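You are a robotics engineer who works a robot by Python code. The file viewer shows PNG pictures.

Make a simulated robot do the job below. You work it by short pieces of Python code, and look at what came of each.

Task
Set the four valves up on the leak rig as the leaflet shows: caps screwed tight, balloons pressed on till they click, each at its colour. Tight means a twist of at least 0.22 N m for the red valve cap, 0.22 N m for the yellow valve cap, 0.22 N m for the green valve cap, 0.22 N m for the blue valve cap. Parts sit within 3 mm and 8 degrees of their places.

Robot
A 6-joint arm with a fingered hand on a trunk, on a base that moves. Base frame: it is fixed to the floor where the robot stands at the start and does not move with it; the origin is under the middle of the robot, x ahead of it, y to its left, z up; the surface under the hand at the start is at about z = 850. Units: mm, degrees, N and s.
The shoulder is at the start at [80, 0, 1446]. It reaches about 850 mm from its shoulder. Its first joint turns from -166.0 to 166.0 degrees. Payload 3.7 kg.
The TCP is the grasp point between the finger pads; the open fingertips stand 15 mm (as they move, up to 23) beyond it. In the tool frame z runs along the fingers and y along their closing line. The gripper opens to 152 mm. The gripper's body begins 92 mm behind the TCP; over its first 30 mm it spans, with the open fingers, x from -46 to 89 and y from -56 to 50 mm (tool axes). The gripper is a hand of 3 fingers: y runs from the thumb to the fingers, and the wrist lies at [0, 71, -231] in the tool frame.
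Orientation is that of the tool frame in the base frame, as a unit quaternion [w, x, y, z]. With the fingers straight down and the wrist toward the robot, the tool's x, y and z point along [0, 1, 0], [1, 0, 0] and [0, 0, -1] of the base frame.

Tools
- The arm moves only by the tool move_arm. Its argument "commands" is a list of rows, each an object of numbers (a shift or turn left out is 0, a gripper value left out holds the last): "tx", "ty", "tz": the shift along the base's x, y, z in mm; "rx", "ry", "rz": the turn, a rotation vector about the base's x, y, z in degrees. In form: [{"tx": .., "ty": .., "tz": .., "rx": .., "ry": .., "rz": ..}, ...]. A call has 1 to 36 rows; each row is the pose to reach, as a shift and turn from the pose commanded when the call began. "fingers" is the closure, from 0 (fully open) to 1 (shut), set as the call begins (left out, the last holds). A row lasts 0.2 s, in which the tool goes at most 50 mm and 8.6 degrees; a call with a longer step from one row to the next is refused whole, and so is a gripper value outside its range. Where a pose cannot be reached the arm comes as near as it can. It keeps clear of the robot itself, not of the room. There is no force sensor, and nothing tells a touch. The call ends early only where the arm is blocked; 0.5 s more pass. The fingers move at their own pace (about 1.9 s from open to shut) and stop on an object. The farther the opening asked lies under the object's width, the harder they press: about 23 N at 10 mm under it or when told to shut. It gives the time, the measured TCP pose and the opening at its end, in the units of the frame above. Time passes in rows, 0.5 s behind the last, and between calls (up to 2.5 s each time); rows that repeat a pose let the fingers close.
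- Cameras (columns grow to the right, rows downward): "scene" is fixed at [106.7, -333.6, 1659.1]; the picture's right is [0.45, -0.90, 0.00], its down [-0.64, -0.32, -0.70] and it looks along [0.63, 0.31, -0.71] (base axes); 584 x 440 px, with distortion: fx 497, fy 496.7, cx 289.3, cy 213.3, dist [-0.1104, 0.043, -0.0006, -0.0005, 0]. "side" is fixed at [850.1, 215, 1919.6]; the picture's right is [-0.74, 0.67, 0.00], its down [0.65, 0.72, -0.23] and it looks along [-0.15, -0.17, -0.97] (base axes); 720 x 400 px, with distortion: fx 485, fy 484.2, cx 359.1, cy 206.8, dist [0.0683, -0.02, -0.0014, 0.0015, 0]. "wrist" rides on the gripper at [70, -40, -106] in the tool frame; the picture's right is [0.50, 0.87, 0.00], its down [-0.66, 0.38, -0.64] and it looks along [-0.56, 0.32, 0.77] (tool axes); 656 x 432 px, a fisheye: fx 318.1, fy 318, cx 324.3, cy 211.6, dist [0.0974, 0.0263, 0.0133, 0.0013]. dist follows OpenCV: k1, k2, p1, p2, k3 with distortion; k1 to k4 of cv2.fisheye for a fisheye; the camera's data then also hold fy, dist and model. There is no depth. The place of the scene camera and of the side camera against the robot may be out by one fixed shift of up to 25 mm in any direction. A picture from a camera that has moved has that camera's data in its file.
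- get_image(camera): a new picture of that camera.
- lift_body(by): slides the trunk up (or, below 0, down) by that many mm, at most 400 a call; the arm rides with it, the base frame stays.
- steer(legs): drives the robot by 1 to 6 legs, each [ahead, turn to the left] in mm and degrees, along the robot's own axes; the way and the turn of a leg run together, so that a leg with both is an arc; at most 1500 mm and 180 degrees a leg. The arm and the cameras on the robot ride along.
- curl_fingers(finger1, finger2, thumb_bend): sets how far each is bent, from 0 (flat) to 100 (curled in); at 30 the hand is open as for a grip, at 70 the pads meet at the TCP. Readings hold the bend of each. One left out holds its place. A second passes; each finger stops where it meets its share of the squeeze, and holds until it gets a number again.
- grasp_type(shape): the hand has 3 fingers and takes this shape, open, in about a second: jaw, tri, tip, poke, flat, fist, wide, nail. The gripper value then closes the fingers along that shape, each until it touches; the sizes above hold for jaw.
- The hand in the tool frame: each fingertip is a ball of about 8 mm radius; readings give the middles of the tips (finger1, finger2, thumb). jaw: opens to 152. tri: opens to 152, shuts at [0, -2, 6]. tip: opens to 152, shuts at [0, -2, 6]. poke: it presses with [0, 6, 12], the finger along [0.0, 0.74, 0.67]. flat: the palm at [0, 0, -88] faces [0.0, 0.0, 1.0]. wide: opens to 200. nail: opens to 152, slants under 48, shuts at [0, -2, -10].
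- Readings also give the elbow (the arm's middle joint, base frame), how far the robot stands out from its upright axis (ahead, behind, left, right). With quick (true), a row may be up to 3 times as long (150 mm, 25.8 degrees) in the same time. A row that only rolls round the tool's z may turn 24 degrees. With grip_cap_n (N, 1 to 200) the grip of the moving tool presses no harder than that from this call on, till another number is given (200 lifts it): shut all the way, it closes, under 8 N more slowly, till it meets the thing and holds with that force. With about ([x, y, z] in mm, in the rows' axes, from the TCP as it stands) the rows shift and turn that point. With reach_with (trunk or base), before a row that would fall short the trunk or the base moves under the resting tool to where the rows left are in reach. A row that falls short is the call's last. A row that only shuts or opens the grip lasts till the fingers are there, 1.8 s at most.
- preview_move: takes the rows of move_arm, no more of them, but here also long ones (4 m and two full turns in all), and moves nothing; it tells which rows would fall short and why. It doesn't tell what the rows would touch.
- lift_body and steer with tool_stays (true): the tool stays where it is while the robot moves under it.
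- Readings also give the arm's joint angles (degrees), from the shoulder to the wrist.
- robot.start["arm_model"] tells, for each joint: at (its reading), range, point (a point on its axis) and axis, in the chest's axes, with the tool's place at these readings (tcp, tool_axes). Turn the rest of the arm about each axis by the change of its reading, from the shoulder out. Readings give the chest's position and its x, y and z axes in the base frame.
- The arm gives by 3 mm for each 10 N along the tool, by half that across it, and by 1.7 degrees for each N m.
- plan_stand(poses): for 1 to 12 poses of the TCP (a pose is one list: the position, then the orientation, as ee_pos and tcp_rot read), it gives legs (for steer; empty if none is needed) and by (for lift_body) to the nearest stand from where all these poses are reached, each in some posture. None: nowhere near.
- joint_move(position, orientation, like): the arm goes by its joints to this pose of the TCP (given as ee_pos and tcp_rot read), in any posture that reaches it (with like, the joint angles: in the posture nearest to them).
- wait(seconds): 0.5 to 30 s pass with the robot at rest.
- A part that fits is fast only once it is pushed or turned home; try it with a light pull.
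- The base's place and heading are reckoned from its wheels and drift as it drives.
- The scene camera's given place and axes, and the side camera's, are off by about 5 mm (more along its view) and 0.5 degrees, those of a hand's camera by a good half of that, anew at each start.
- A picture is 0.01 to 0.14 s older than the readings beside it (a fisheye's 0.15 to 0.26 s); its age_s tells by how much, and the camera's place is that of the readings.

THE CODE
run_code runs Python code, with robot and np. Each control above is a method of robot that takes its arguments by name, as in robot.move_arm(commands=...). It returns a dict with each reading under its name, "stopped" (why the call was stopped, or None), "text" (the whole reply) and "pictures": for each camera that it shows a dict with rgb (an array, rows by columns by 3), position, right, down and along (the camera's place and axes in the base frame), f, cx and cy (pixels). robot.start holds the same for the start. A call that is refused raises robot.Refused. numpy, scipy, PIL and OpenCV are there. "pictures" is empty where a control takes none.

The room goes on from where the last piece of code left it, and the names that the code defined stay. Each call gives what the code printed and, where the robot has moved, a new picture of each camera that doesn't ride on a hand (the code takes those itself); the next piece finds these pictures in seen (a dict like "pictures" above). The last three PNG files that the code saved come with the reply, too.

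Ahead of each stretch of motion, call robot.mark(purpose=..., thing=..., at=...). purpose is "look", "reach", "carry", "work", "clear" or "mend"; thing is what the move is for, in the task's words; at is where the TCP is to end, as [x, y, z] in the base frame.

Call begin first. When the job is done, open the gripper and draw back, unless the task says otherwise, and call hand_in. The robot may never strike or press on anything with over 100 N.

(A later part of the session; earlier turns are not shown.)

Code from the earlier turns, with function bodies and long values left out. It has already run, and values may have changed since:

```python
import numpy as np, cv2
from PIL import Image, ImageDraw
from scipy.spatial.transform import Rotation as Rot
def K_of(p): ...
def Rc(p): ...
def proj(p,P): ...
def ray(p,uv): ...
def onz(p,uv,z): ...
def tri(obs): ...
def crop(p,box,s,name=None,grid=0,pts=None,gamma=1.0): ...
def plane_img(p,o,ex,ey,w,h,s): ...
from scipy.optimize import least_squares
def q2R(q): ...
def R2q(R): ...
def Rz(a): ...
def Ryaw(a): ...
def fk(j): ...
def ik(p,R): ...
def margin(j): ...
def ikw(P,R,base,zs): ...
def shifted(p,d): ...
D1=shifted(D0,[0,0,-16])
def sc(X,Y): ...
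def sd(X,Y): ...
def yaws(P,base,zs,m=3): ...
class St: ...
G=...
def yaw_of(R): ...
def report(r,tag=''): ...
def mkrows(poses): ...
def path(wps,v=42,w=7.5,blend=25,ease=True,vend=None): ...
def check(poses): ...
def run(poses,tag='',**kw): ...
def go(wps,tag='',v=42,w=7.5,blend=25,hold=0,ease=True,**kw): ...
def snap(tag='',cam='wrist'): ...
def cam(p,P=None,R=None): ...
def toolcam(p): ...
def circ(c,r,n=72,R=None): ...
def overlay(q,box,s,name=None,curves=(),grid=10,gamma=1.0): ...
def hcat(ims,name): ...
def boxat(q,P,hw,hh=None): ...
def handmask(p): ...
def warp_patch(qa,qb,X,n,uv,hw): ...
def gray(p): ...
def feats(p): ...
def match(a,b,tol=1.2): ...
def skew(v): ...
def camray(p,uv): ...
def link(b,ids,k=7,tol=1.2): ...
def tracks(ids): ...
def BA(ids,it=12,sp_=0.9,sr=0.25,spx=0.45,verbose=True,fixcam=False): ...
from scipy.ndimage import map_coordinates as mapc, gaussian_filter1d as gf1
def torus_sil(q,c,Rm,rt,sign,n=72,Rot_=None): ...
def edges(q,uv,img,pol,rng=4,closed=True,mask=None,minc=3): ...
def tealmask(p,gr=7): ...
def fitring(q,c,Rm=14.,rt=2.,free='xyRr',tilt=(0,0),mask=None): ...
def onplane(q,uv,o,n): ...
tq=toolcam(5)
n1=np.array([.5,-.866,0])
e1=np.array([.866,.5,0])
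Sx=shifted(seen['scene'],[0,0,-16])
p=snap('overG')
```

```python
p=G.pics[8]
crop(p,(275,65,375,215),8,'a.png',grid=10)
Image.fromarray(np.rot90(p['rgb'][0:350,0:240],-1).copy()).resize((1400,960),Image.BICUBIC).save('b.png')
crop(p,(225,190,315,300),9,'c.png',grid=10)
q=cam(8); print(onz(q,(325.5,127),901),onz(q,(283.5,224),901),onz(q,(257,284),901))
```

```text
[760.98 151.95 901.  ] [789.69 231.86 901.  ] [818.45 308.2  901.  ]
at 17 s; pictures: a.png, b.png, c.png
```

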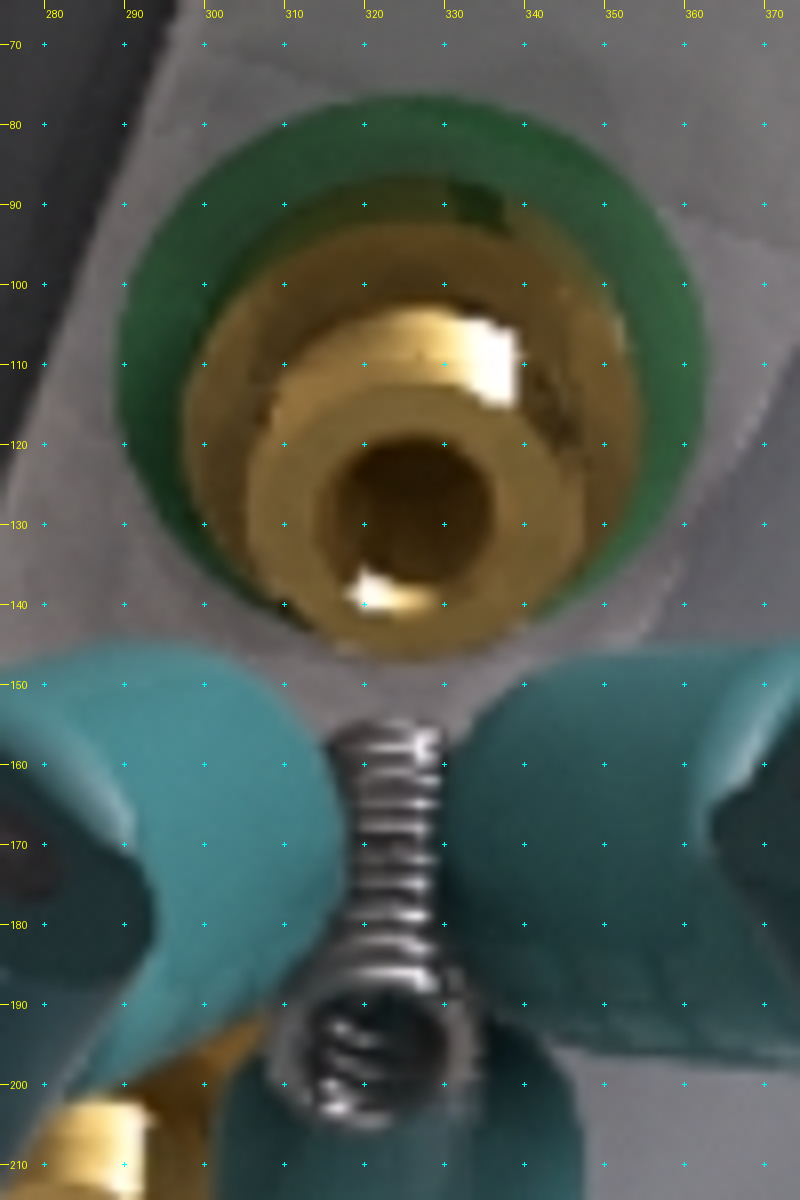

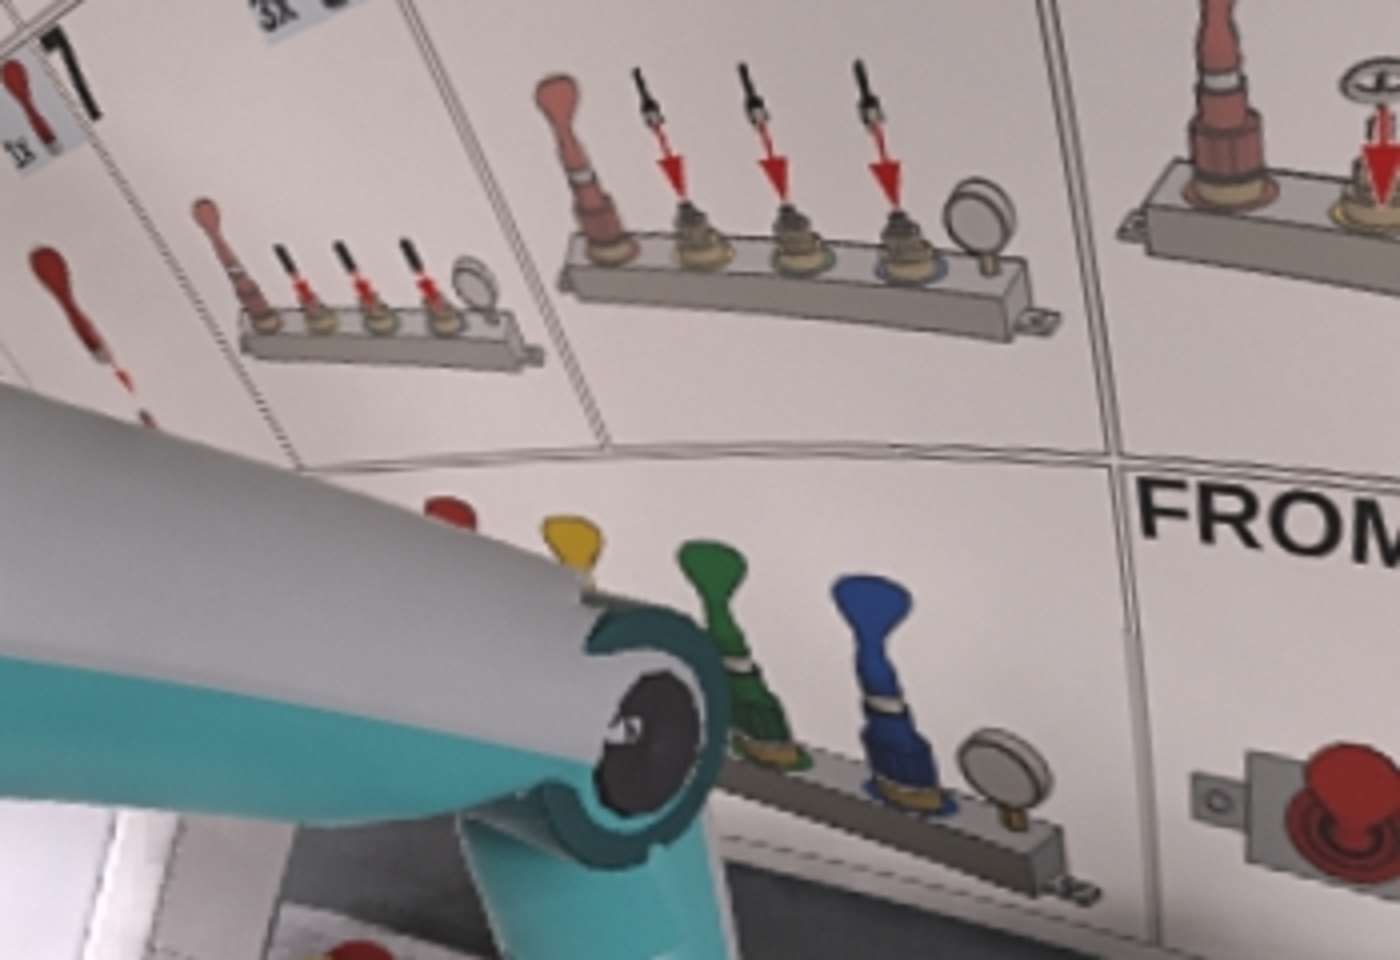

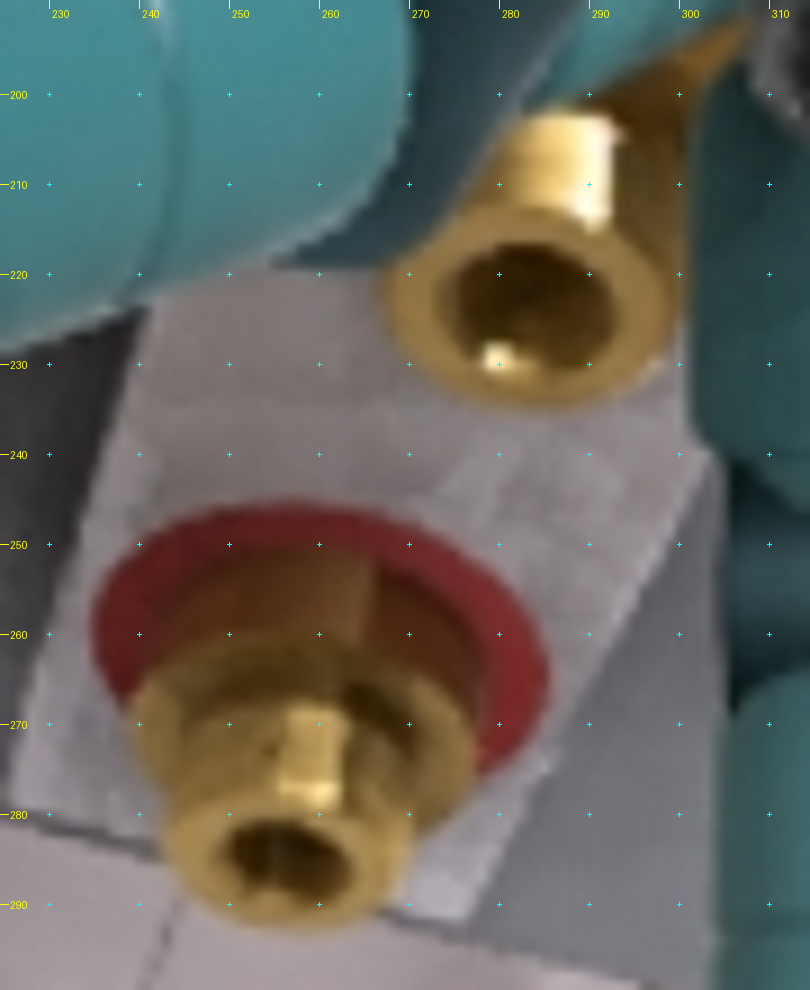

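```python
robot.mark(purpose='carry',thing='spring to the red valve seat',at=[817,303,950])
go([((805,272,968),158),((817,303,950),159)],'hoverR',v=42,blend=25)
p=snap('hoverR'); crop(p,(0,0,656,432),2,'a.png',grid=20)
crop(p,(270,70,380,215),8,'b.png',grid=10)
```

```text
hoverR t=18.9 cmd=[817. 303. 950.] yaw=159.0 meas-cmd=[ 2.5 -1.1  1.5] drot=[-0.06, 0.09, -0.03] open=12.4 stopped=None
    j [-30.0, 34.7, 0.0, 62.2, -34.3, -76.3, -119.3] tips [[10.3, 5.9, 5.0], [-9.9, 5.7, 5.8], [0.0, -12.5, 4.7]] bend [69.0, 69.0, 66.0] zs 1445.9
pic 9 wrist hoverR
at 19 s; pictures: scene, side, a.png, b.png
```

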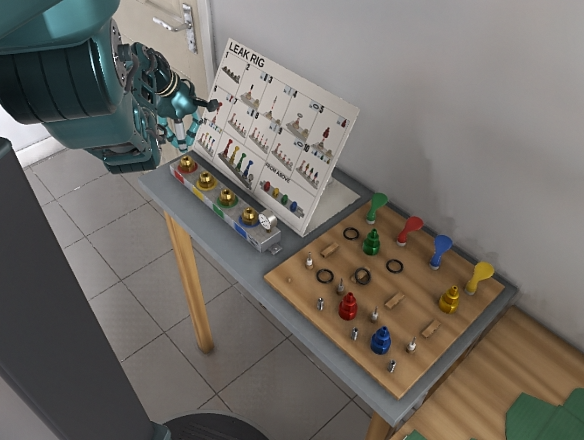

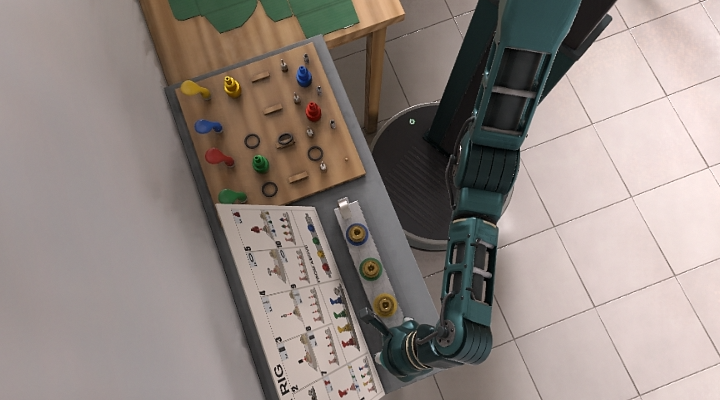

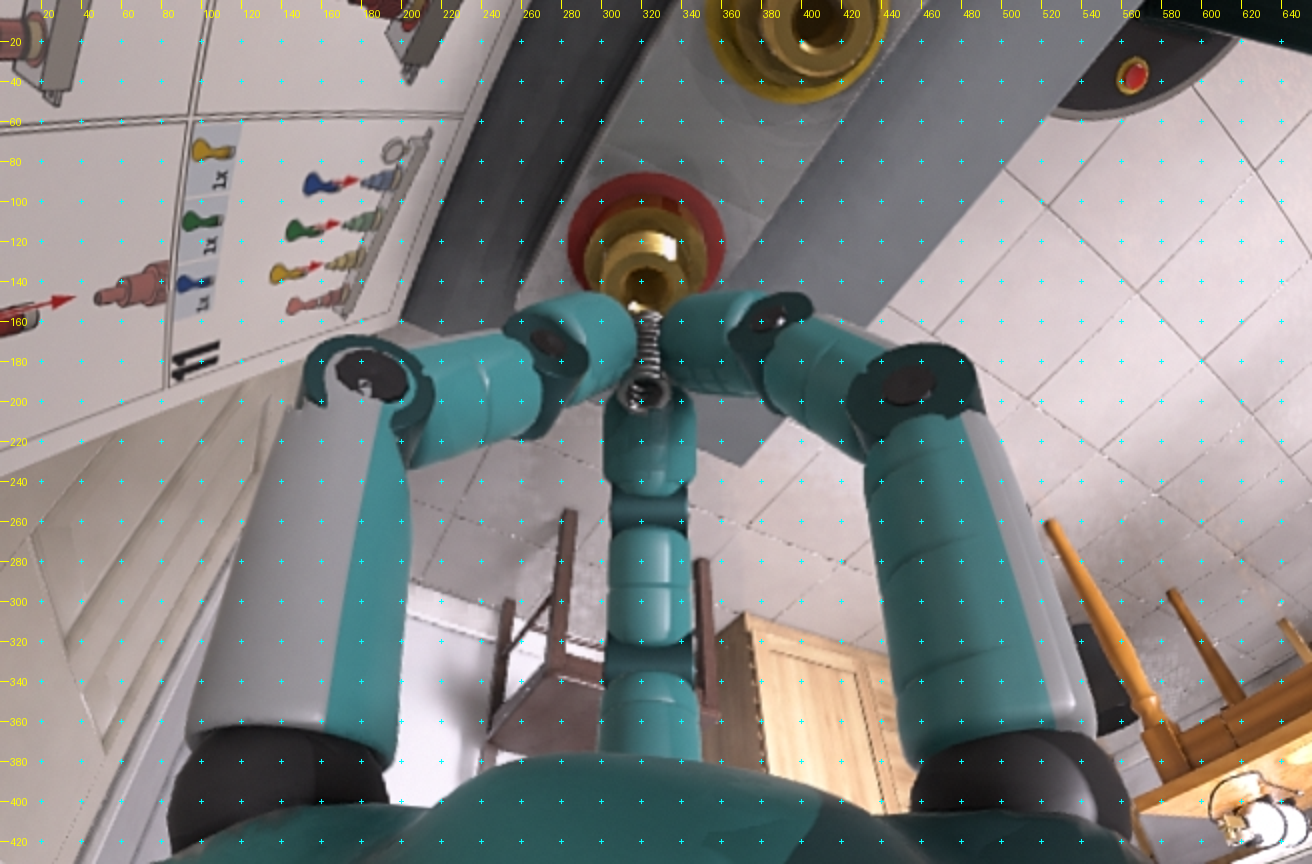

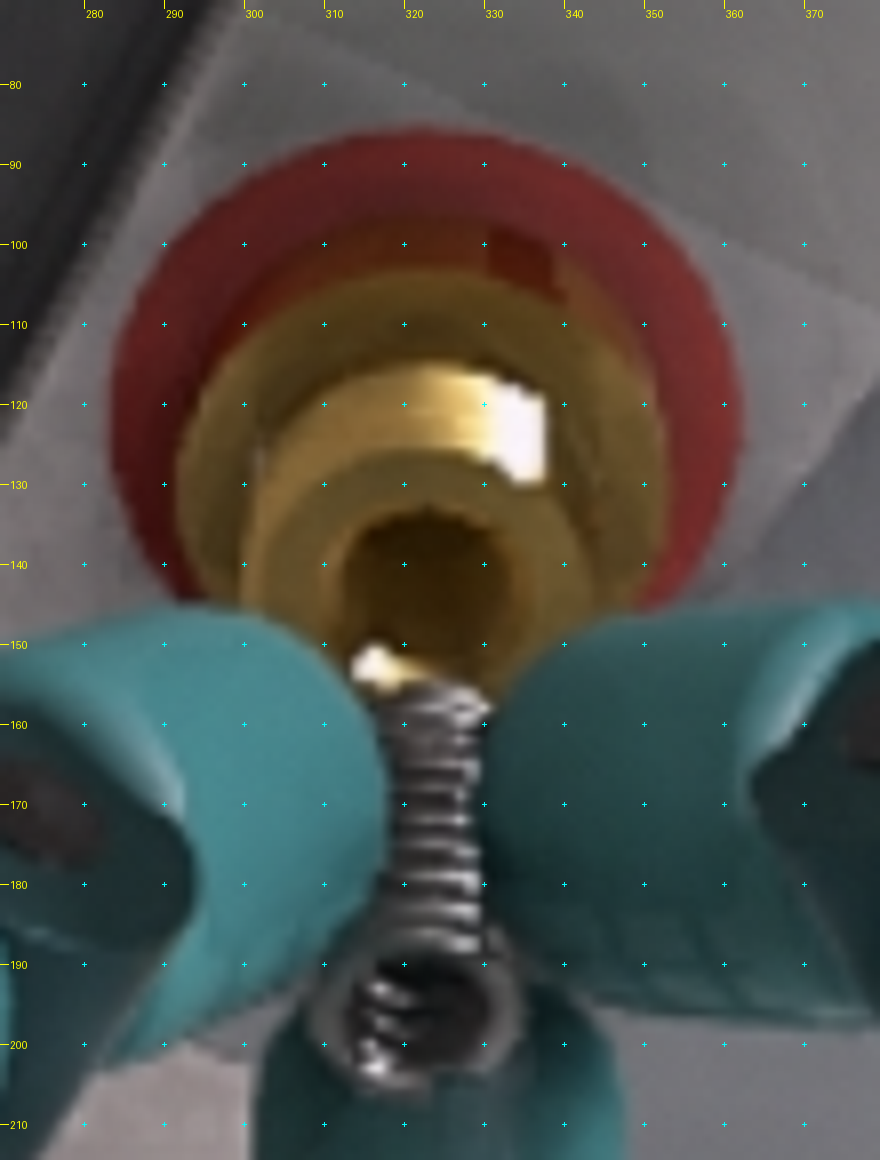

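```python
lib8=r'''
def cedges(q,uv,rng,mask,minc=2.5):
    """strongest colour edge along the normals of a closed curve"""
    t=np.roll(uv,-1,0)-np.roll(uv,1,0); t/=np.linalg.norm(t,axis=1)[:,None]; n=np.c_[t[:,1],-t[:,0]]
    s=np.arange(-rng-1,rng+1.01,.2); U=uv[:,None]+n[:,None]*s[None,:,None]; a=q['rgb'].astype(float)
    Y=a@np.array([.299,.587,.114]); ch=[Y,.35*(a[...,0]-Y),.35*(a[...,2]-Y)]
    g=np.sqrt(sum((gf1(mapc(c,[U[...,1],U[...,0]],order=3,mode='nearest'),2.5,axis=1,order=1)*5)**2 for c in ch))
    g=g*np.exp(-.5*(s/(1.6*rng))**2)[None]**(rng>2.2); g[:,:5]=0; g[:,-5:]=0; k=g.argmax(1); ii=np.arange(len(k)); g0,g1,g2=g[ii,k-1],g[ii,k],g[ii,np.minimum(k+1,len(s)-1)]
    off=s[k]+.2*np.clip(.5*(g0-g2)/(g0-2*g1+g2-1e-9),-1,1); ok=(g1>minc)&(k>5)&(k<len(s)-6)
    ok&=(uv[:,0]>4)&(uv[:,0]<a.shape[1]-5)&(uv[:,1]>4)&(uv[:,1]<a.shape[0]-5)
    ok&=~mask[np.clip(uv[:,1].round().astype(int),0,a.shape[0]-1),np.clip(uv[:,0].round().astype(int),0,a.shape[1]-1)]
    return uv+n*off[:,None],n,ok
def visible(q,X,c,solids):
    """X: points; solids: (r,z0,z1) vertical cylinders about c"""
    o=q['position']; vis=np.ones(len(X),bool)
    for r,z0,z1 in solids:
        for z in np.linspace(z0,z1,6):
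            t=(c[2]+z-X[:,2])/(o[2]-X[:,2]); Y=X+(o-X)*t[:,None]
            vis&=~((c[2]+z>X[:,2]+.3)&(np.hypot(Y[:,0]-c[0],Y[:,1]-c[1])<r+min(1.2,.25*(z-z0))))
    return vis
def seat_curves(c,s):
    rd,zd,rf,zf,rb,rh=s
    return [circ(c+[0,0,zd],rd,96),circ(c+[0,0,zf],rf,72),circ(c+[0,0,zf],rb,48),circ(c,rb,60),circ(c,rh,36)]
def seat_vis(q,c,s,extra=()):
    rd,zd,rf,zf,rb,rh=s; C=seat_curves(c,s); sol=[(rf,zd,zf),(rb,zf,0)]+list(extra)
    V=[visible(q,X,c,sol) for X in C]
    d=q['position'][:2]-c[:2]; d/=np.linalg.norm(d)
    V[2]=((C[2][:,:2]-c[:2])@d>.45*rb)&visible(q,C[2],c,list(extra))
    V[4]&=((C[4][:,:2]-c[:2])@d>-.1*rh)
    return V
def fitseats(obs,s,frees=(),freez=True,rngs=(5,3,2,1.5),use=(0,1,2,3,4)):
    """obs: list of (q,name,mask,extra); G.seat[name] is the start; returns dict, shape"""
    names=sorted({o[1] for o in obs}); s=np.array(s,float); frees=list(frees); c0={n:G.seat[n].copy() for n in names}
    def unpack(x):
        t=s.copy(); t[frees]=x[3*len(names):]
        return {n:(x[3*i:3*i+3] if freez else np.r_[x[3*i:3*i+2],c0[n][2]]) for i,n in enumerate(names)},t
    x=np.r_[np.concatenate([c0[n] for n in names]),s[frees]]
    for rng in rngs:
        cs,t=unpack(x); Ed=[]
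        for q,n,mask,extra in obs:
            V=seat_vis(q,cs[n],t,extra); E=[cedges(q,proj(q,X),rng,mask) for X in seat_curves(cs[n],t)]
            Ed.append([(e,nn,ok&v&(k in use)) for k,((e,nn,ok),v) in enumerate(zip(E,V))])
        def res(x):
            cs,t=unpack(x)
            return np.concatenate([np.einsum('ni,ni->n',proj(q,X)-e,nn)[ok] for (q,n,_,_),E in zip(obs,Ed) for X,(e,nn,ok) in zip(seat_curves(cs[n],t),E)])
        o=least_squares(res,x,loss='cauchy',f_scale=.4); x=o.x
    cs,t=unpack(x); return cs,t,(round(float(np.median(np.abs(o.fun))),2),len(o.fun))
def heldmask(p,r=22):
    m=tealmask(p).astype(np.uint8); cv2.rectangle(m,(324-r,152),(324+r,260),1,-1); m[165:,:]|=handmask(p)[165:,:].astype(np.uint8); return m>0
'''
open('lib8.py','w').write(lib8); exec(lib8)
ids=[2,4,5,7,8,9]
link(8,ids,tol=1.5); link(9,ids,tol=1.5); print({k:len(v) for k,v in G.pairs.items()})
G.manual['holeG']=[(2,(295,341)),(8,(325.5,129))]
G.manual['holeR']=[(8,(256.3,285)),(9,(322,144.5))]
G.manual['holeY']=[(8,(283,223.8)),(9,(411,12))]
BA(ids,fixcam=True)
```

```text
{(2, 4): 266, (2, 5): 192, (4, 5): 275, (5, 6): 398, (4, 6): 246, (2, 6): 137, (5, 7): 395, (4, 7): 251, (2, 7): 148, (1, 2): 644, (1, 4): 268, (8, 9): 199}
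2 postDrive n 322 near 114 dP [-0.36  0.82 -0.66] dR [-0.08 -0.15  0.02] | rd [-0.6 -0.4  0.4] [-0.14  0.08 -0.  ]
4 hoverS1b n 470 near 170 dP [ 0.11 -0.35 -0.03] dR [-0.05  0.11  0.02] | rd [ 0.5 -1.   1.9] [-0.06  0.22 -0.  ]
5 atS1 n 524 near 155 dP [ 0.4  -0.05  1.25] dR [0.12 0.   0.07] | rd [ 1.6 -1.6 -0.1] [-0.09  0.33 -0.  ]
7 gripS1 n 523 near 151 dP [-0.42 -0.17 -0.4 ] dR [0.12 0.07 0.05] | rd [ 0.5 -2.1  1.3] [-0.14  0.08 -0.  ]
8 overG n 144 near 5 dP [ 0.02 -0.07 -0.07] dR [-0.26 -0.05  0.1 ] | rd [ 0.1  0.1 -1. ] [-0.12  0.2  -0.15]
9 hoverR n 198 near 14 dP [ 0.26 -0.19 -0.06] dR [ 0.26  0.03 -0.03] | rd [ 2.5 -1.1  1.5] [-0.06  0.09 -0.03]
median px 0.22 ct [  69.51  -40.33 -106.03] +- [0. 0. 0.] dcR [0.01 0.08 0.04]
   S1top [633.11 -67.31 882.18] [0.1 0.2 0.2]
   tray_nl [620.07 -16.53 858.2 ] [0.6 0.4 0.2]
   holeG [761.06 152.17 902.4 ] [0.1 0. ]
   holeR [818.13 303.62 904.4 ] [0.4 0.2]
   holeY [789.48 230.88 901.4 ] [0.6 0.3]
at 19 s; pictures: none, as the robot has not moved
```

```python
G.seat=dict(R=np.array([818.1,303.2,903.]),Y=np.array([789.5,228,903.]),G=np.array([761,152,903.]),B=np.array([732,76.5,903.]))
s0=[25,-27,18,-15,12.5,7]
obs=[(cam(8),'G',heldmask(G.pics[8]),()),(cam(8),'R',heldmask(G.pics[8])&False,()),(cam(9),'R',heldmask(G.pics[9]),()),(cam(2),'G',tealmask(G.pics[2]),())]
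cs,s1,e=fitseats(obs,s0,frees=range(6)); print(cs,s1,e)
ims=[overlay(q,boxat(q,cs[n]+[0,0,-15],46 if i in(0,2) else 34),5 if i in(0,2) else 6.5,None,[X[v] for X,v in zip(seat_curves(cs[n],s1),seat_vis(q,cs[n],s1))]) for i,(q,n,m,_) in enumerate(obs)]
hcat(ims[:2],'a.png'); hcat(ims[2:],'b.png')
G.seat.update(cs)
for o in obs: print(o[0]['id'],fitseats([o],s1,rngs=(2.5,2,1.5)))
```

```text
{'G': array([760.73, 150.35, 908.34]), 'R': array([817.98, 303.96, 904.93])} [ 24.14 -27.33  17.97 -15.27  11.41   6.92] (0.3, 674)
8 ({'G': array([760.75, 150.21, 908.76])}, array([ 24.14, -27.33,  17.97, -15.27,  11.41,   6.92]), (0.21, 198))
8 ({'R': array([817.43, 300.73, 907.67])}, array([ 24.14, -27.33,  17.97, -15.27,  11.41,   6.92]), (0.25, 189))
9 ({'R': array([817.84, 304.68, 902.88])}, array([ 24.14, -27.33,  17.97, -15.27,  11.41,   6.92]), (0.2, 162))
2 ({'G': array([751.34, 138.39, 916.71])}, array([ 24.14, -27.33,  17.97, -15.27,  11.41,   6.92]), (0.37, 104))
at 19 s; pictures: a.png, b.png
```

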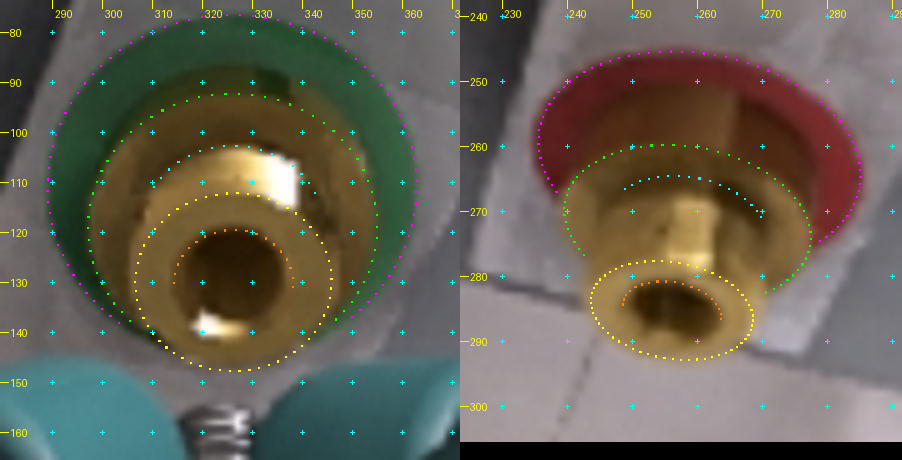

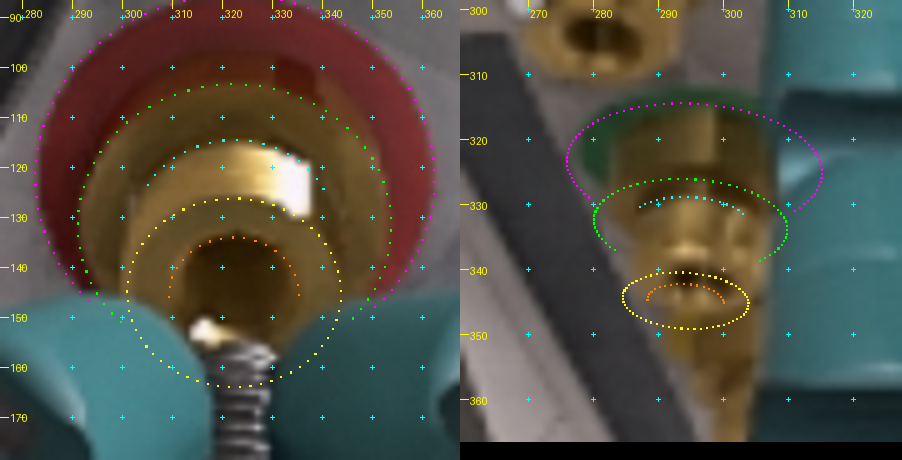

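```python
p=snap('hoverR rest'); print(p['age_s'],G.pics[9]['age_s'],G.pics[8]['age_s'],p['position'],G.pics[9]['position'])
hcat([crop(G.pics[9],(275,75,375,175),6,grid=10),crop(p,(275,75,375,175),6,grid=10)],'a.png')
print(fitseats([(cam(10),'R',heldmask(p),())],s1))
```

```text
pic 10 wrist hoverR rest
0.236 0.236 0.237 [ 832.8  222.2 1057.2] [ 832.8  222.2 1057.2]
({'R': array([817.61, 304.54, 903.12])}, array([ 24.14, -27.33,  17.97, -15.27,  11.41,   6.92]), (0.19, 163))
at 19 s; pictures: a.png
```

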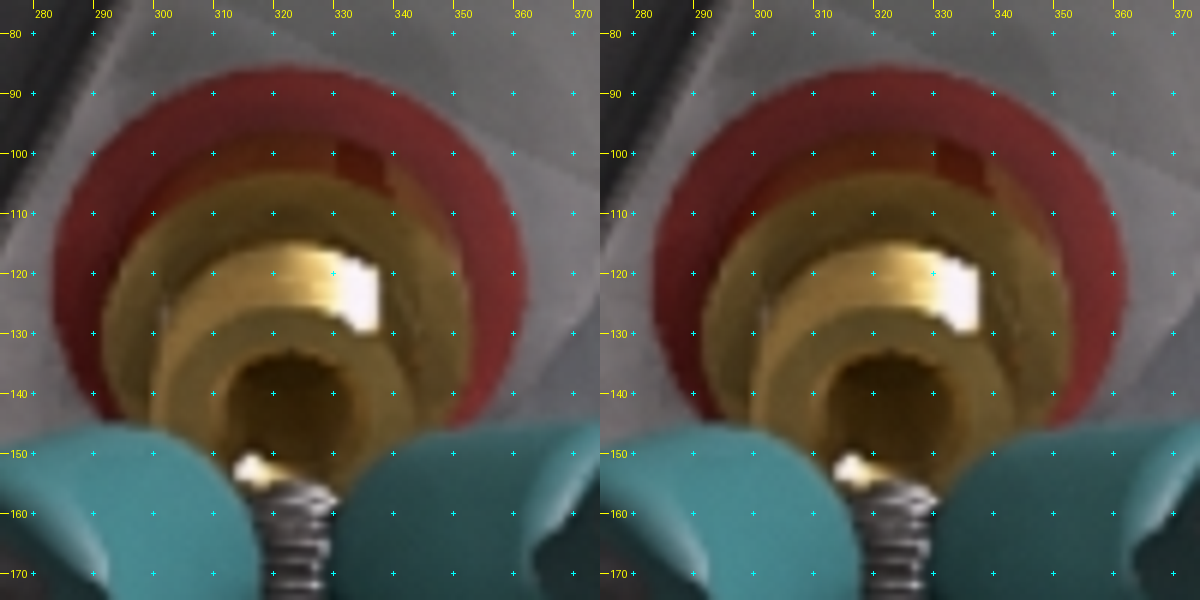

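```python
np.set_printoptions(precision=2,suppress=True,linewidth=170)
def fkw(j,zs=1446.2):
    p,R=fk(j); Q=Rz(G.base[2]); return Q@p+[G.base[0],G.base[1],zs],Q@R
for tag,P,R,r in G.log[1:]:
    p,Rr=fkw(r['joint angles']); print(tag,'fk-cmd',p-P,np.degrees(Rot.from_matrix(Rr@R.T).as_rotvec()),'rd-cmd',np.array(r['ee_pos'])-P, r['chest position'], r['robot x, y, heading'])
ev=np.array([.355,.935,0]); eu=np.array([.935,-.355,0])
ims=[]
for a in (8,10):
    q=cam(a,G.pics[a]['cmdP'],G.pics[a]['cmdR'])
    o=np.array([818,303,876.])+eu*110+ev*(-200)
    im=Image.fromarray(plane_img(q,o,ev,-eu,280,230,2.5)); d=ImageDraw.Draw(im)
    for x in range(0,280,20):
        for y in range(0,230,10): d.point((x*2.5,y*2.5),fill=(0,255,255))
    ims.append(im)
hcat(ims,'a.png')
```

```text
drive fk-cmd [-0.46 -2.63  1.56] [-0.04  0.22 -0.19] rd-cmd [-3.  -2.2  1.2] [288.4, 19.4, 1446.4] [290.7, 19.1, 7.7]
hoverS1 fk-cmd [ 2.83 -1.18  1.8 ] [-0.05  0.18  0.02] rd-cmd [ 0.5 -1.   1.9] [288.8, 19.4, 1446.4] [290.6, 19.1, 7.6]
atS1 fk-cmd [ 2.77 -1.07  1.3 ] [-0.05  0.33  0.08] rd-cmd [ 1.6 -1.6 -0.1] [288.7, 19.5, 1446.4] [290.6, 19.1, 7.6]
atS1b fk-cmd [ 2.34 -1.31  2.36] [-0.14  0.19  0.01] rd-cmd [ 0.8 -2.   1.5] [288.8, 19.5, 1446.4] [290.6, 19.1, 7.6]
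gripS1 fk-cmd [ 1.46 -0.74  1.78] [-0.03  0.27  0.03] rd-cmd [ 0.5 -2.1  1.3] [288.8, 19.4, 1446.4] [290.6, 19.1, 7.6]
carryS1 fk-cmd [ 1.38  0.01 -0.86] [-0.14  0.17 -0.12] rd-cmd [ 0.1  0.1 -1. ] [288.9, 19.7, 1446.4] [290.6, 19.1, 7.6]
hoverR fk-cmd [ 2.2  -0.65  1.49] [-0.07  0.24  0.07] rd-cmd [ 2.5 -1.1  1.5] [288.6, 19.9, 1445.9] [290.6, 19.1, 7.6]
at 19 s; pictures: a.png
```

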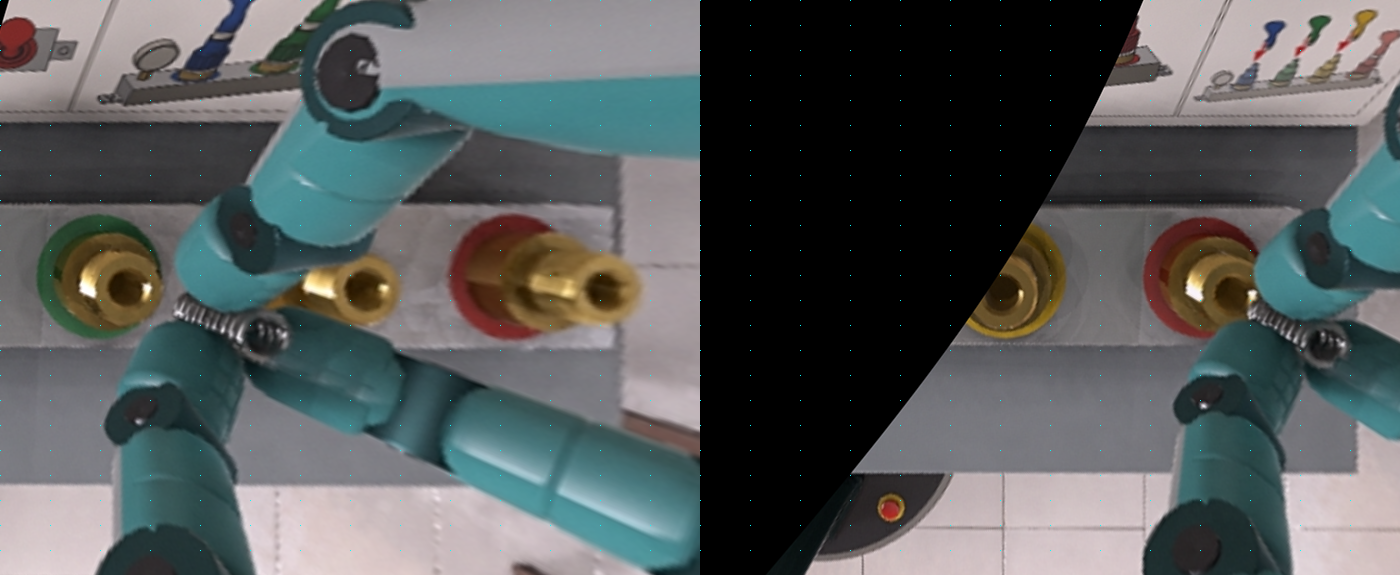

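```python
G.fixed=[dict(P=G.P.copy(),R=G.R.copy(),scene=seen['scene'],side=seen['side'])]
def shiftpx(a,b,box):
    A=gray(G.pics[a])[box[1]:box[3],box[0]:box[2]]; B=gray(G.pics[b])[box[1]:box[3],box[0]:box[2]]
    W=np.eye(2,3,dtype=np.float32); cc,W=cv2.findTransformECC(A,B,W,cv2.MOTION_TRANSLATION,(3,100,1e-6),None,3); return W[:,2]
r=robot.wait(seconds=0.5); report(r,'wait'); p=snap('hoverR wait')
print(shiftpx(3,4,(300,110,370,200)),shiftpx(6,7,(130,55,225,140)),shiftpx(9,10,(275,75,375,140)),shiftpx(10,11,(275,75,375,140)))
print(fitseats([(cam(11),'R',heldmask(p),())],s1))
```

```text
wait t=19.4 cmd=[817. 303. 950.] yaw=159.0 meas-cmd=[ 2.4 -1.1  1.7] drot=[0.06, -0.09, -0.03] open=12.4 stopped=None
    j [-30.0, 34.5, 0.0, 62.6, -34.2, -76.3, -119.3] tips [[10.3, 5.9, 5.0], [-9.9, 5.7, 5.8], [0.0, -12.5, 4.7]] bend [69.0, 69.0, 66.0] zs 1445.9
pic 11 wrist hoverR wait
[-0.15 -0.19] [-0.57  1.6 ] [0.   0.01] [ 6.17 -6.79]
({'R': array([816.71, 309.22, 891.28])}, array([ 24.14, -27.33,  17.97, -15.27,  11.41,   6.92]), (0.48, 101))
at 19 s; pictures: scene, side
```

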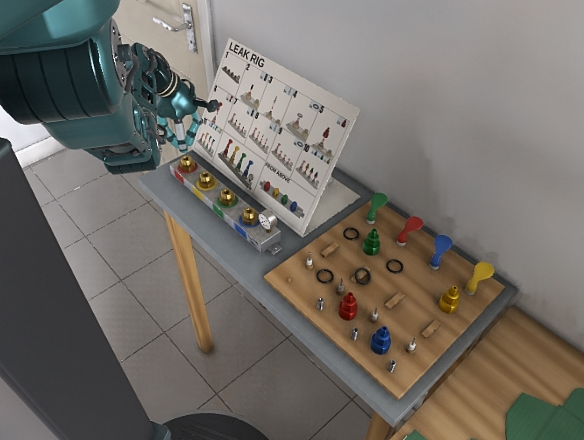

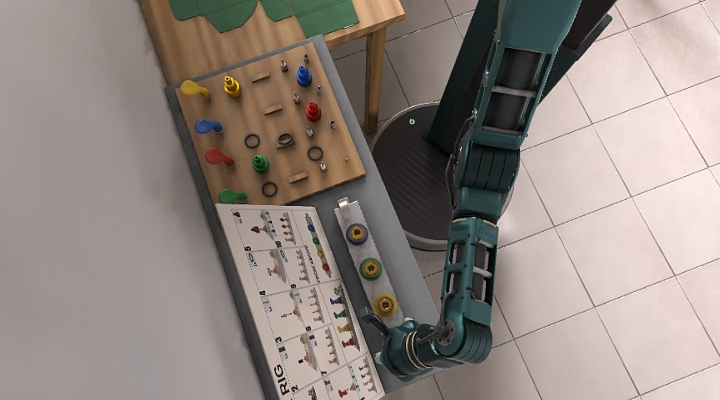

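```python
for a in (1,3,6,8,9,10): G.pics[a]['loose']=8.
def look(tag=''):
    r=robot.wait(seconds=0.5); G.last=r; G.log.append((tag+' rest',G.P.copy(),G.R.copy(),{k:v for k,v in r.items() if k!='pictures'}))
    print('   rest rd-cmd',np.array(r['ee_pos'])-G.P,np.degrees(Rot.from_matrix(q2R(r['tcp_rot'])@G.R.T).as_rotvec()),'fk-cmd',fkw(r['joint angles'],r['chest position'][2])[0]-G.P,'open',r['opening'],r['fingertips'])
    return snap(tag)
q=cam(11); G.seat['R']=onz(q,(328.3,138),903)
print(G.seat['R']); cs,_,e=fitseats([(q,'R',heldmask(G.pics[11]),())],s1); print(cs,e)
G.seat['R']=cs['R']; G.seat['Y']=cs['R']-80*ev
cs2,s2,e=fitseats([(q,'R',heldmask(G.pics[11]),())],s1,frees=range(6),freez=False); print(cs2,s2,e)
overlay(q,(280,65,380,215),8,'a.png',[X[v] for X,v in zip(seat_curves(cs2['R'],s2),seat_vis(q,cs2['R'],s2))])
crop(q,(0,0,656,432),2,'b.png',grid=20)
```

```text
[815.16 299.92 903.  ]
{'R': array([815.01, 298.88, 906.39])} (0.22, 178)
{'R': array([814.88, 299.45, 906.39])} [ 24.32 -28.85  18.7  -14.56  11.88   7.27] (0.2, 161)
at 19 s; pictures: a.png, b.png
```

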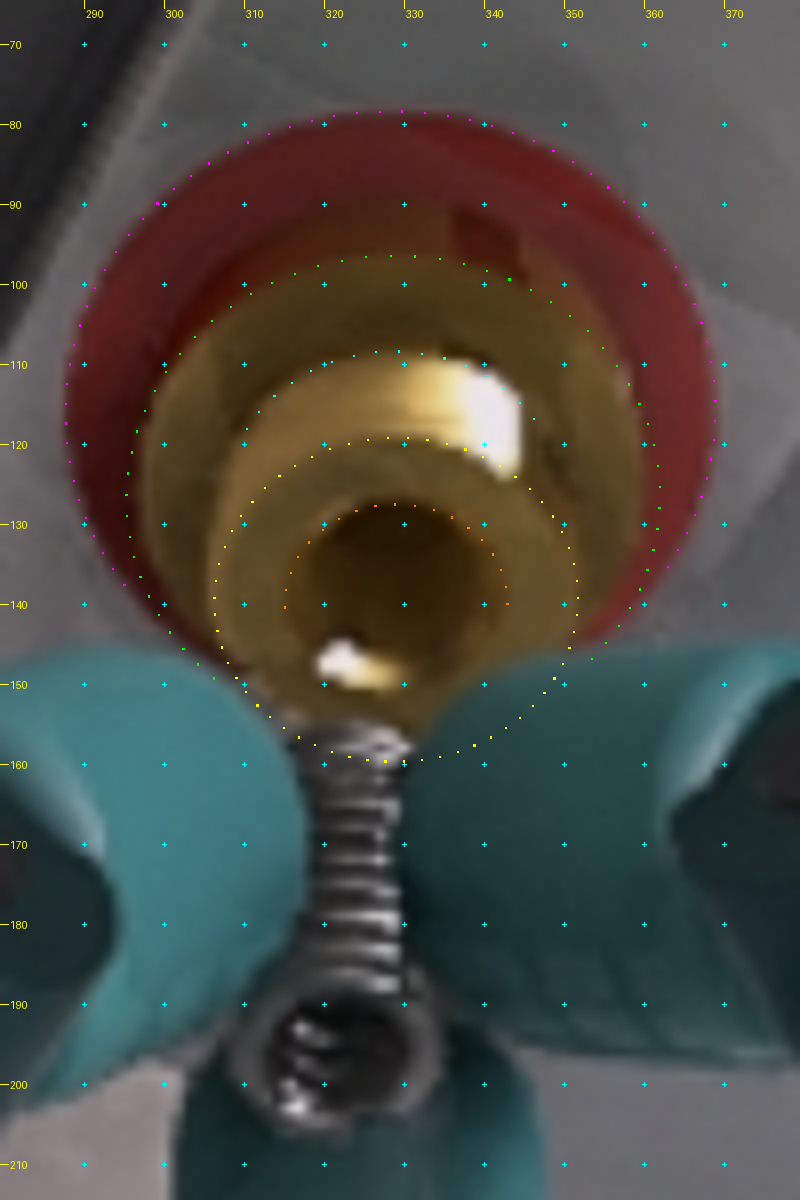

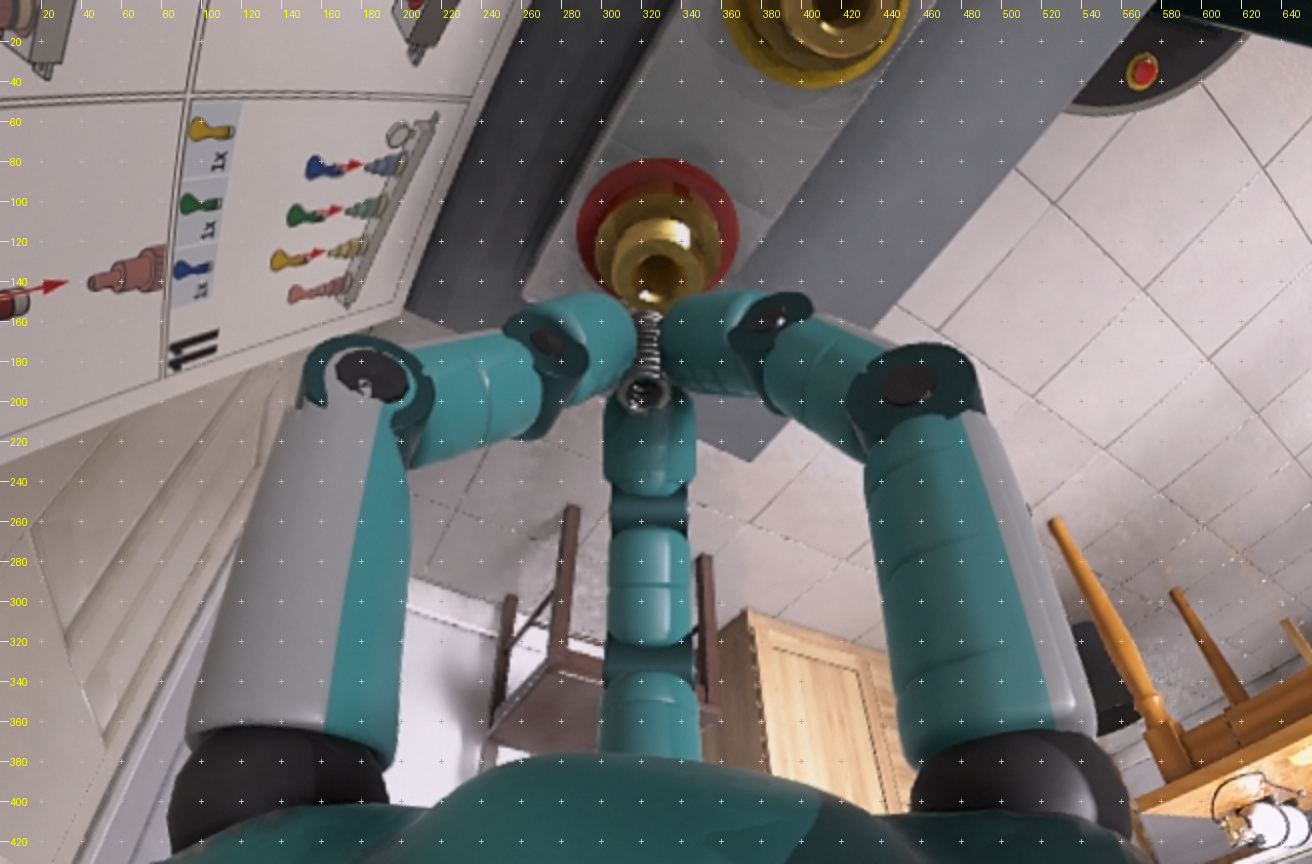

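```python
for a in (2,4,5,7):
    q=cam(a,G.pics[a]['cmdP'],G.pics[a]['cmdR']); 
    for Rm in (15.4,):
        x,e,n=fitring(q,np.array([675.3,-127.6,858.5]),Rm,2.42,free='xyzr'); print(a,x,e)
q=cam(7,G.pics[7]['cmdP'],G.pics[7]['cmdR']); tq=toolcam(7)
er=-np.r_[G.ct[:2],0]/np.linalg.norm(G.ct[:2]); el=np.array([.5,.866,0])
for zb in (26,27,28):
    B=onz(tq,(323.5,154.3),zb)+5.4*er
    T=onplane(tq,(321.3,196),B,er); print(zb,'bottom',B,B@er,B@el,'top',T,T@el)
# seat shape from the fully visible green seat, with the disc radius fixed as the scale
q8=cam(8,G.pics[8]['cmdP'],G.pics[8]['cmdR'])
G.seat['G']=np.array([760.7,150.3,908.5])
cs,s2,e=fitseats([(q8,'G',heldmask(G.pics[8]),()),(cam(11),'R',heldmask(G.pics[11]),())],[24.1,-28,17.9,-15,12,7],frees=range(1,6),rngs=(2,1.5,1.5)); print(cs,s2,e)
hcat([overlay(q,boxat(q,cs[n]+[0,0,-15],46),7,None,[X[v] for X,v in zip(seat_curves(cs[n],s2),seat_vis(q,cs[n],s2))]) for q,n in ((q8,'G'),(cam(11),'R'))],'a.png')
```

```text
2 [ 675.35 -128.19  859.28   15.4     2.43    0.      0.  ] 0.1556290735065374
4 [ 675.16 -127.2   859.5    15.4     2.43    0.      0.  ] 0.14820796457913002
5 [ 674.68 -127.72  857.85   15.4     2.4     0.      0.  ] 0.1773666735961691
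7 [ 675.64 -127.61  859.52   15.4     2.4     0.      0.  ] 0.15221926038721223
26 bottom [-0.66  0.11 26.  ] 0.6296230371905521 -0.23517375796171913 top [-1.13 -0.7   0.39] -1.1737829597429028
27 bottom [-1.16  0.4  27.  ] 1.2021608050386583 -0.23574062911153967 top [-1.63 -0.42  1.14] -1.180865294507657
28 bottom [-1.66  0.68 28.  ] 1.7746985728867641 -0.23630750026136021 top [-2.13 -0.14  1.89] -1.1879476292724183
{'G': array([760.68, 150.42, 909.23]), 'R': array([815.05, 298.74, 906.56])} [ 24.1  -27.16  17.85 -15.34  11.3    7.07] (0.19, 381)
at 19 s; pictures: a.png
```

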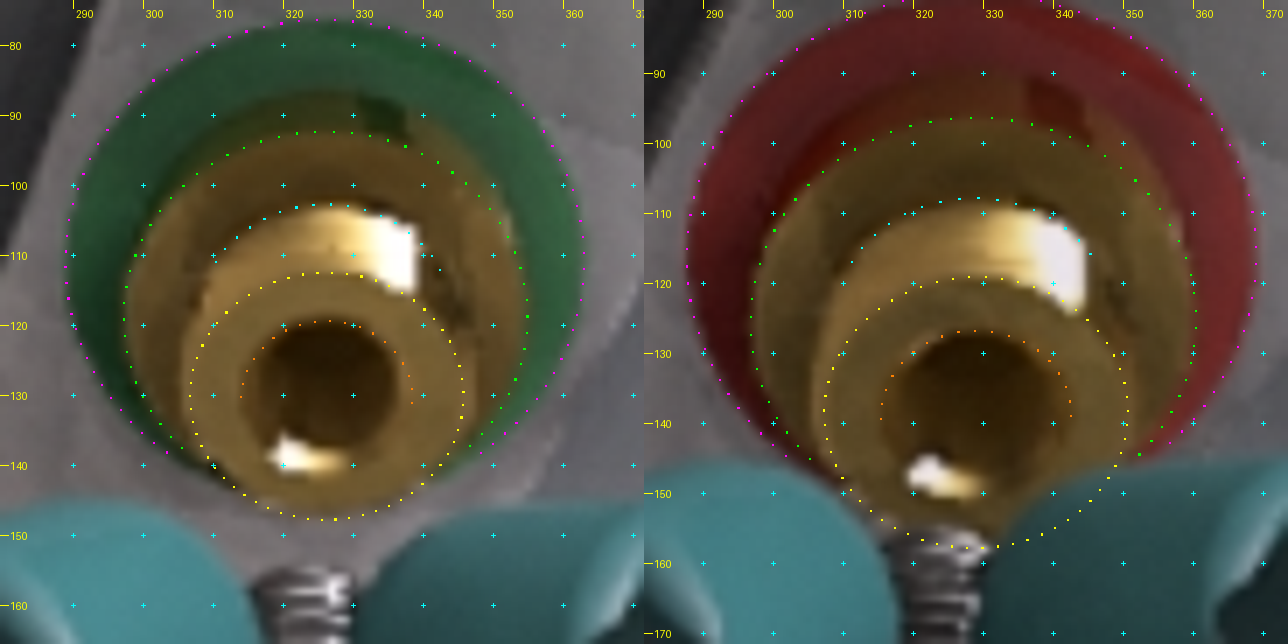

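```python
G.ss=s2.copy(); G.seat['R']=cs['R']; held=np.array([-0.9,0.25,26.5])
tgt=G.seat['R']-G.R@held
robot.mark(purpose='carry',thing='spring into the red valve seat',at=[float(tgt[0]),float(tgt[1]),923])
go([(tgt+[0,0,4],159)],'aboveR',v=8)
p=look('aboveR'); q=cam(p)
cs,_,e=fitseats([(q,'R',heldmask(p),())],G.ss); print(cs,e,'offset of held end',G.P+G.R@held-cs['R'])
cs2,_,e=fitseats([(q,'R',heldmask(p),())],G.ss,freez=False); print(cs2,e)
overlay(q,(270,75,380,215),8,'a.png',seat_curves(cs['R'],G.ss)+[circ(G.P+G.R@held,5.4,30)])
```

```text
aboveR t=20.5 cmd=[815.  297.8 937.1] yaw=159.0 meas-cmd=[ 1.4 -1.7  2.5] drot=[0.06, -0.09, -0.03] open=12.4 stopped=None
    j [-29.8, 33.5, 0.0, 61.7, -34.5, -74.6, -118.3] tips [[10.3, 5.9, 5.0], [-9.9, 5.7, 5.8], [0.0, -12.5, 4.7]] bend [69.0, 69.0, 66.0] zs 1445.9
   rest rd-cmd [ 1.64 -1.71  2.74] [ 0.06 -0.09 -0.03] fk-cmd [ 1.85 -0.54  1.81] open 12.4 [[10.3, 5.9, 5.0], [-9.9, 5.7, 5.8], [0.0, -12.5, 4.7]]
pic 12 wrist aboveR
{'R': array([815.84, 298.07, 907.03])} (0.2, 132) offset of held end [-0.79  0.67  3.53]
{'R': array([815.81, 298.24, 906.56])} (0.18, 129)
at 21 s; pictures: scene, side, a.png
```

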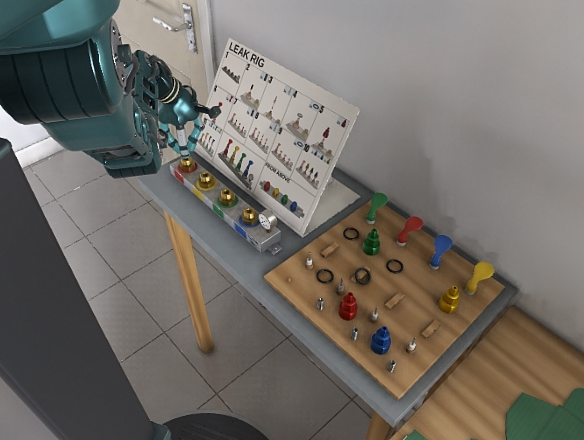

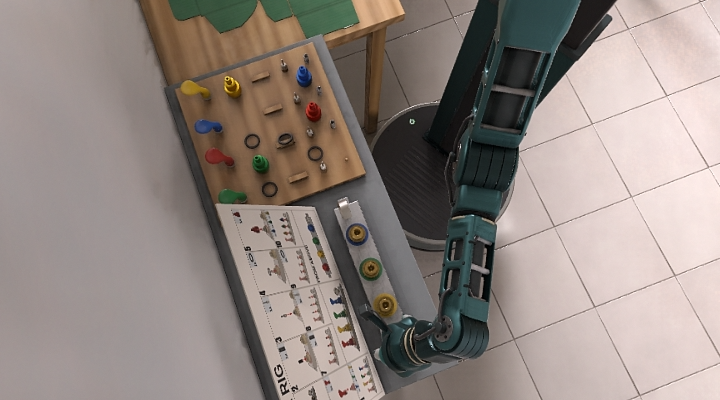

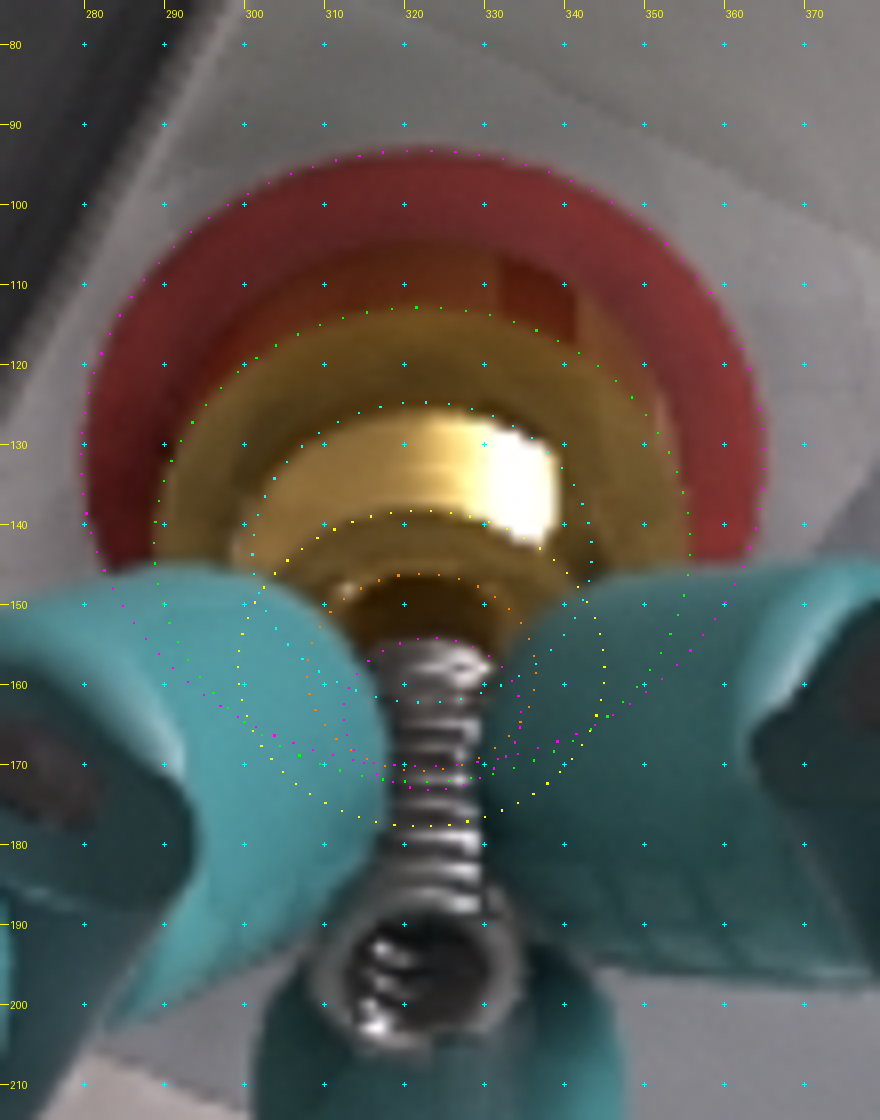

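```python
t=G.P+[0.9,-0.5,0]
go([((t[0],t[1],935),159),((t[0],t[1],923),159)],'inR',v=5,blend=0)
p=look('inR'); q=cam(p)
cs,_,e=fitseats([(q,'R',heldmask(p),())],G.ss); print(cs,e,'offset of held end',G.P+G.R@held-cs['R'])
overlay(q,(270,85,380,225),8,'a.png',seat_curves(cs['R'],G.ss)[:2]+[circ(G.P+G.R@held,5.4,30)])
```

```text
inR t=22.2 cmd=[815.9 297.3 923. ] yaw=159.0 meas-cmd=[0.7 1.7 5.5] drot=[0.29, -0.22, -0.03] open=13.2 stopped=None
    j [-29.6, 33.8, 0.0, 58.5, -35.0, -71.9, -116.6] tips [[10.3, 5.9, 5.0], [-9.9, 5.7, 5.8], [-0.1, -11.6, 4.8]] bend [69.0, 69.0, 66.0] zs 1446.1
   rest rd-cmd [0.74 1.69 5.4 ] [ 0.29 -0.22 -0.03] fk-cmd [2.79 0.38 3.97] open 13.2 [[10.3, 5.9, 5.0], [-9.9, 5.7, 5.8], [-0.1, -11.6, 4.8]]
pic 13 wrist inR
{'R': array([815.44, 297.38, 903.48])} (0.14, 88) offset of held end [ 0.5   0.86 -6.98]
at 23 s; pictures: scene, side, a.png
```

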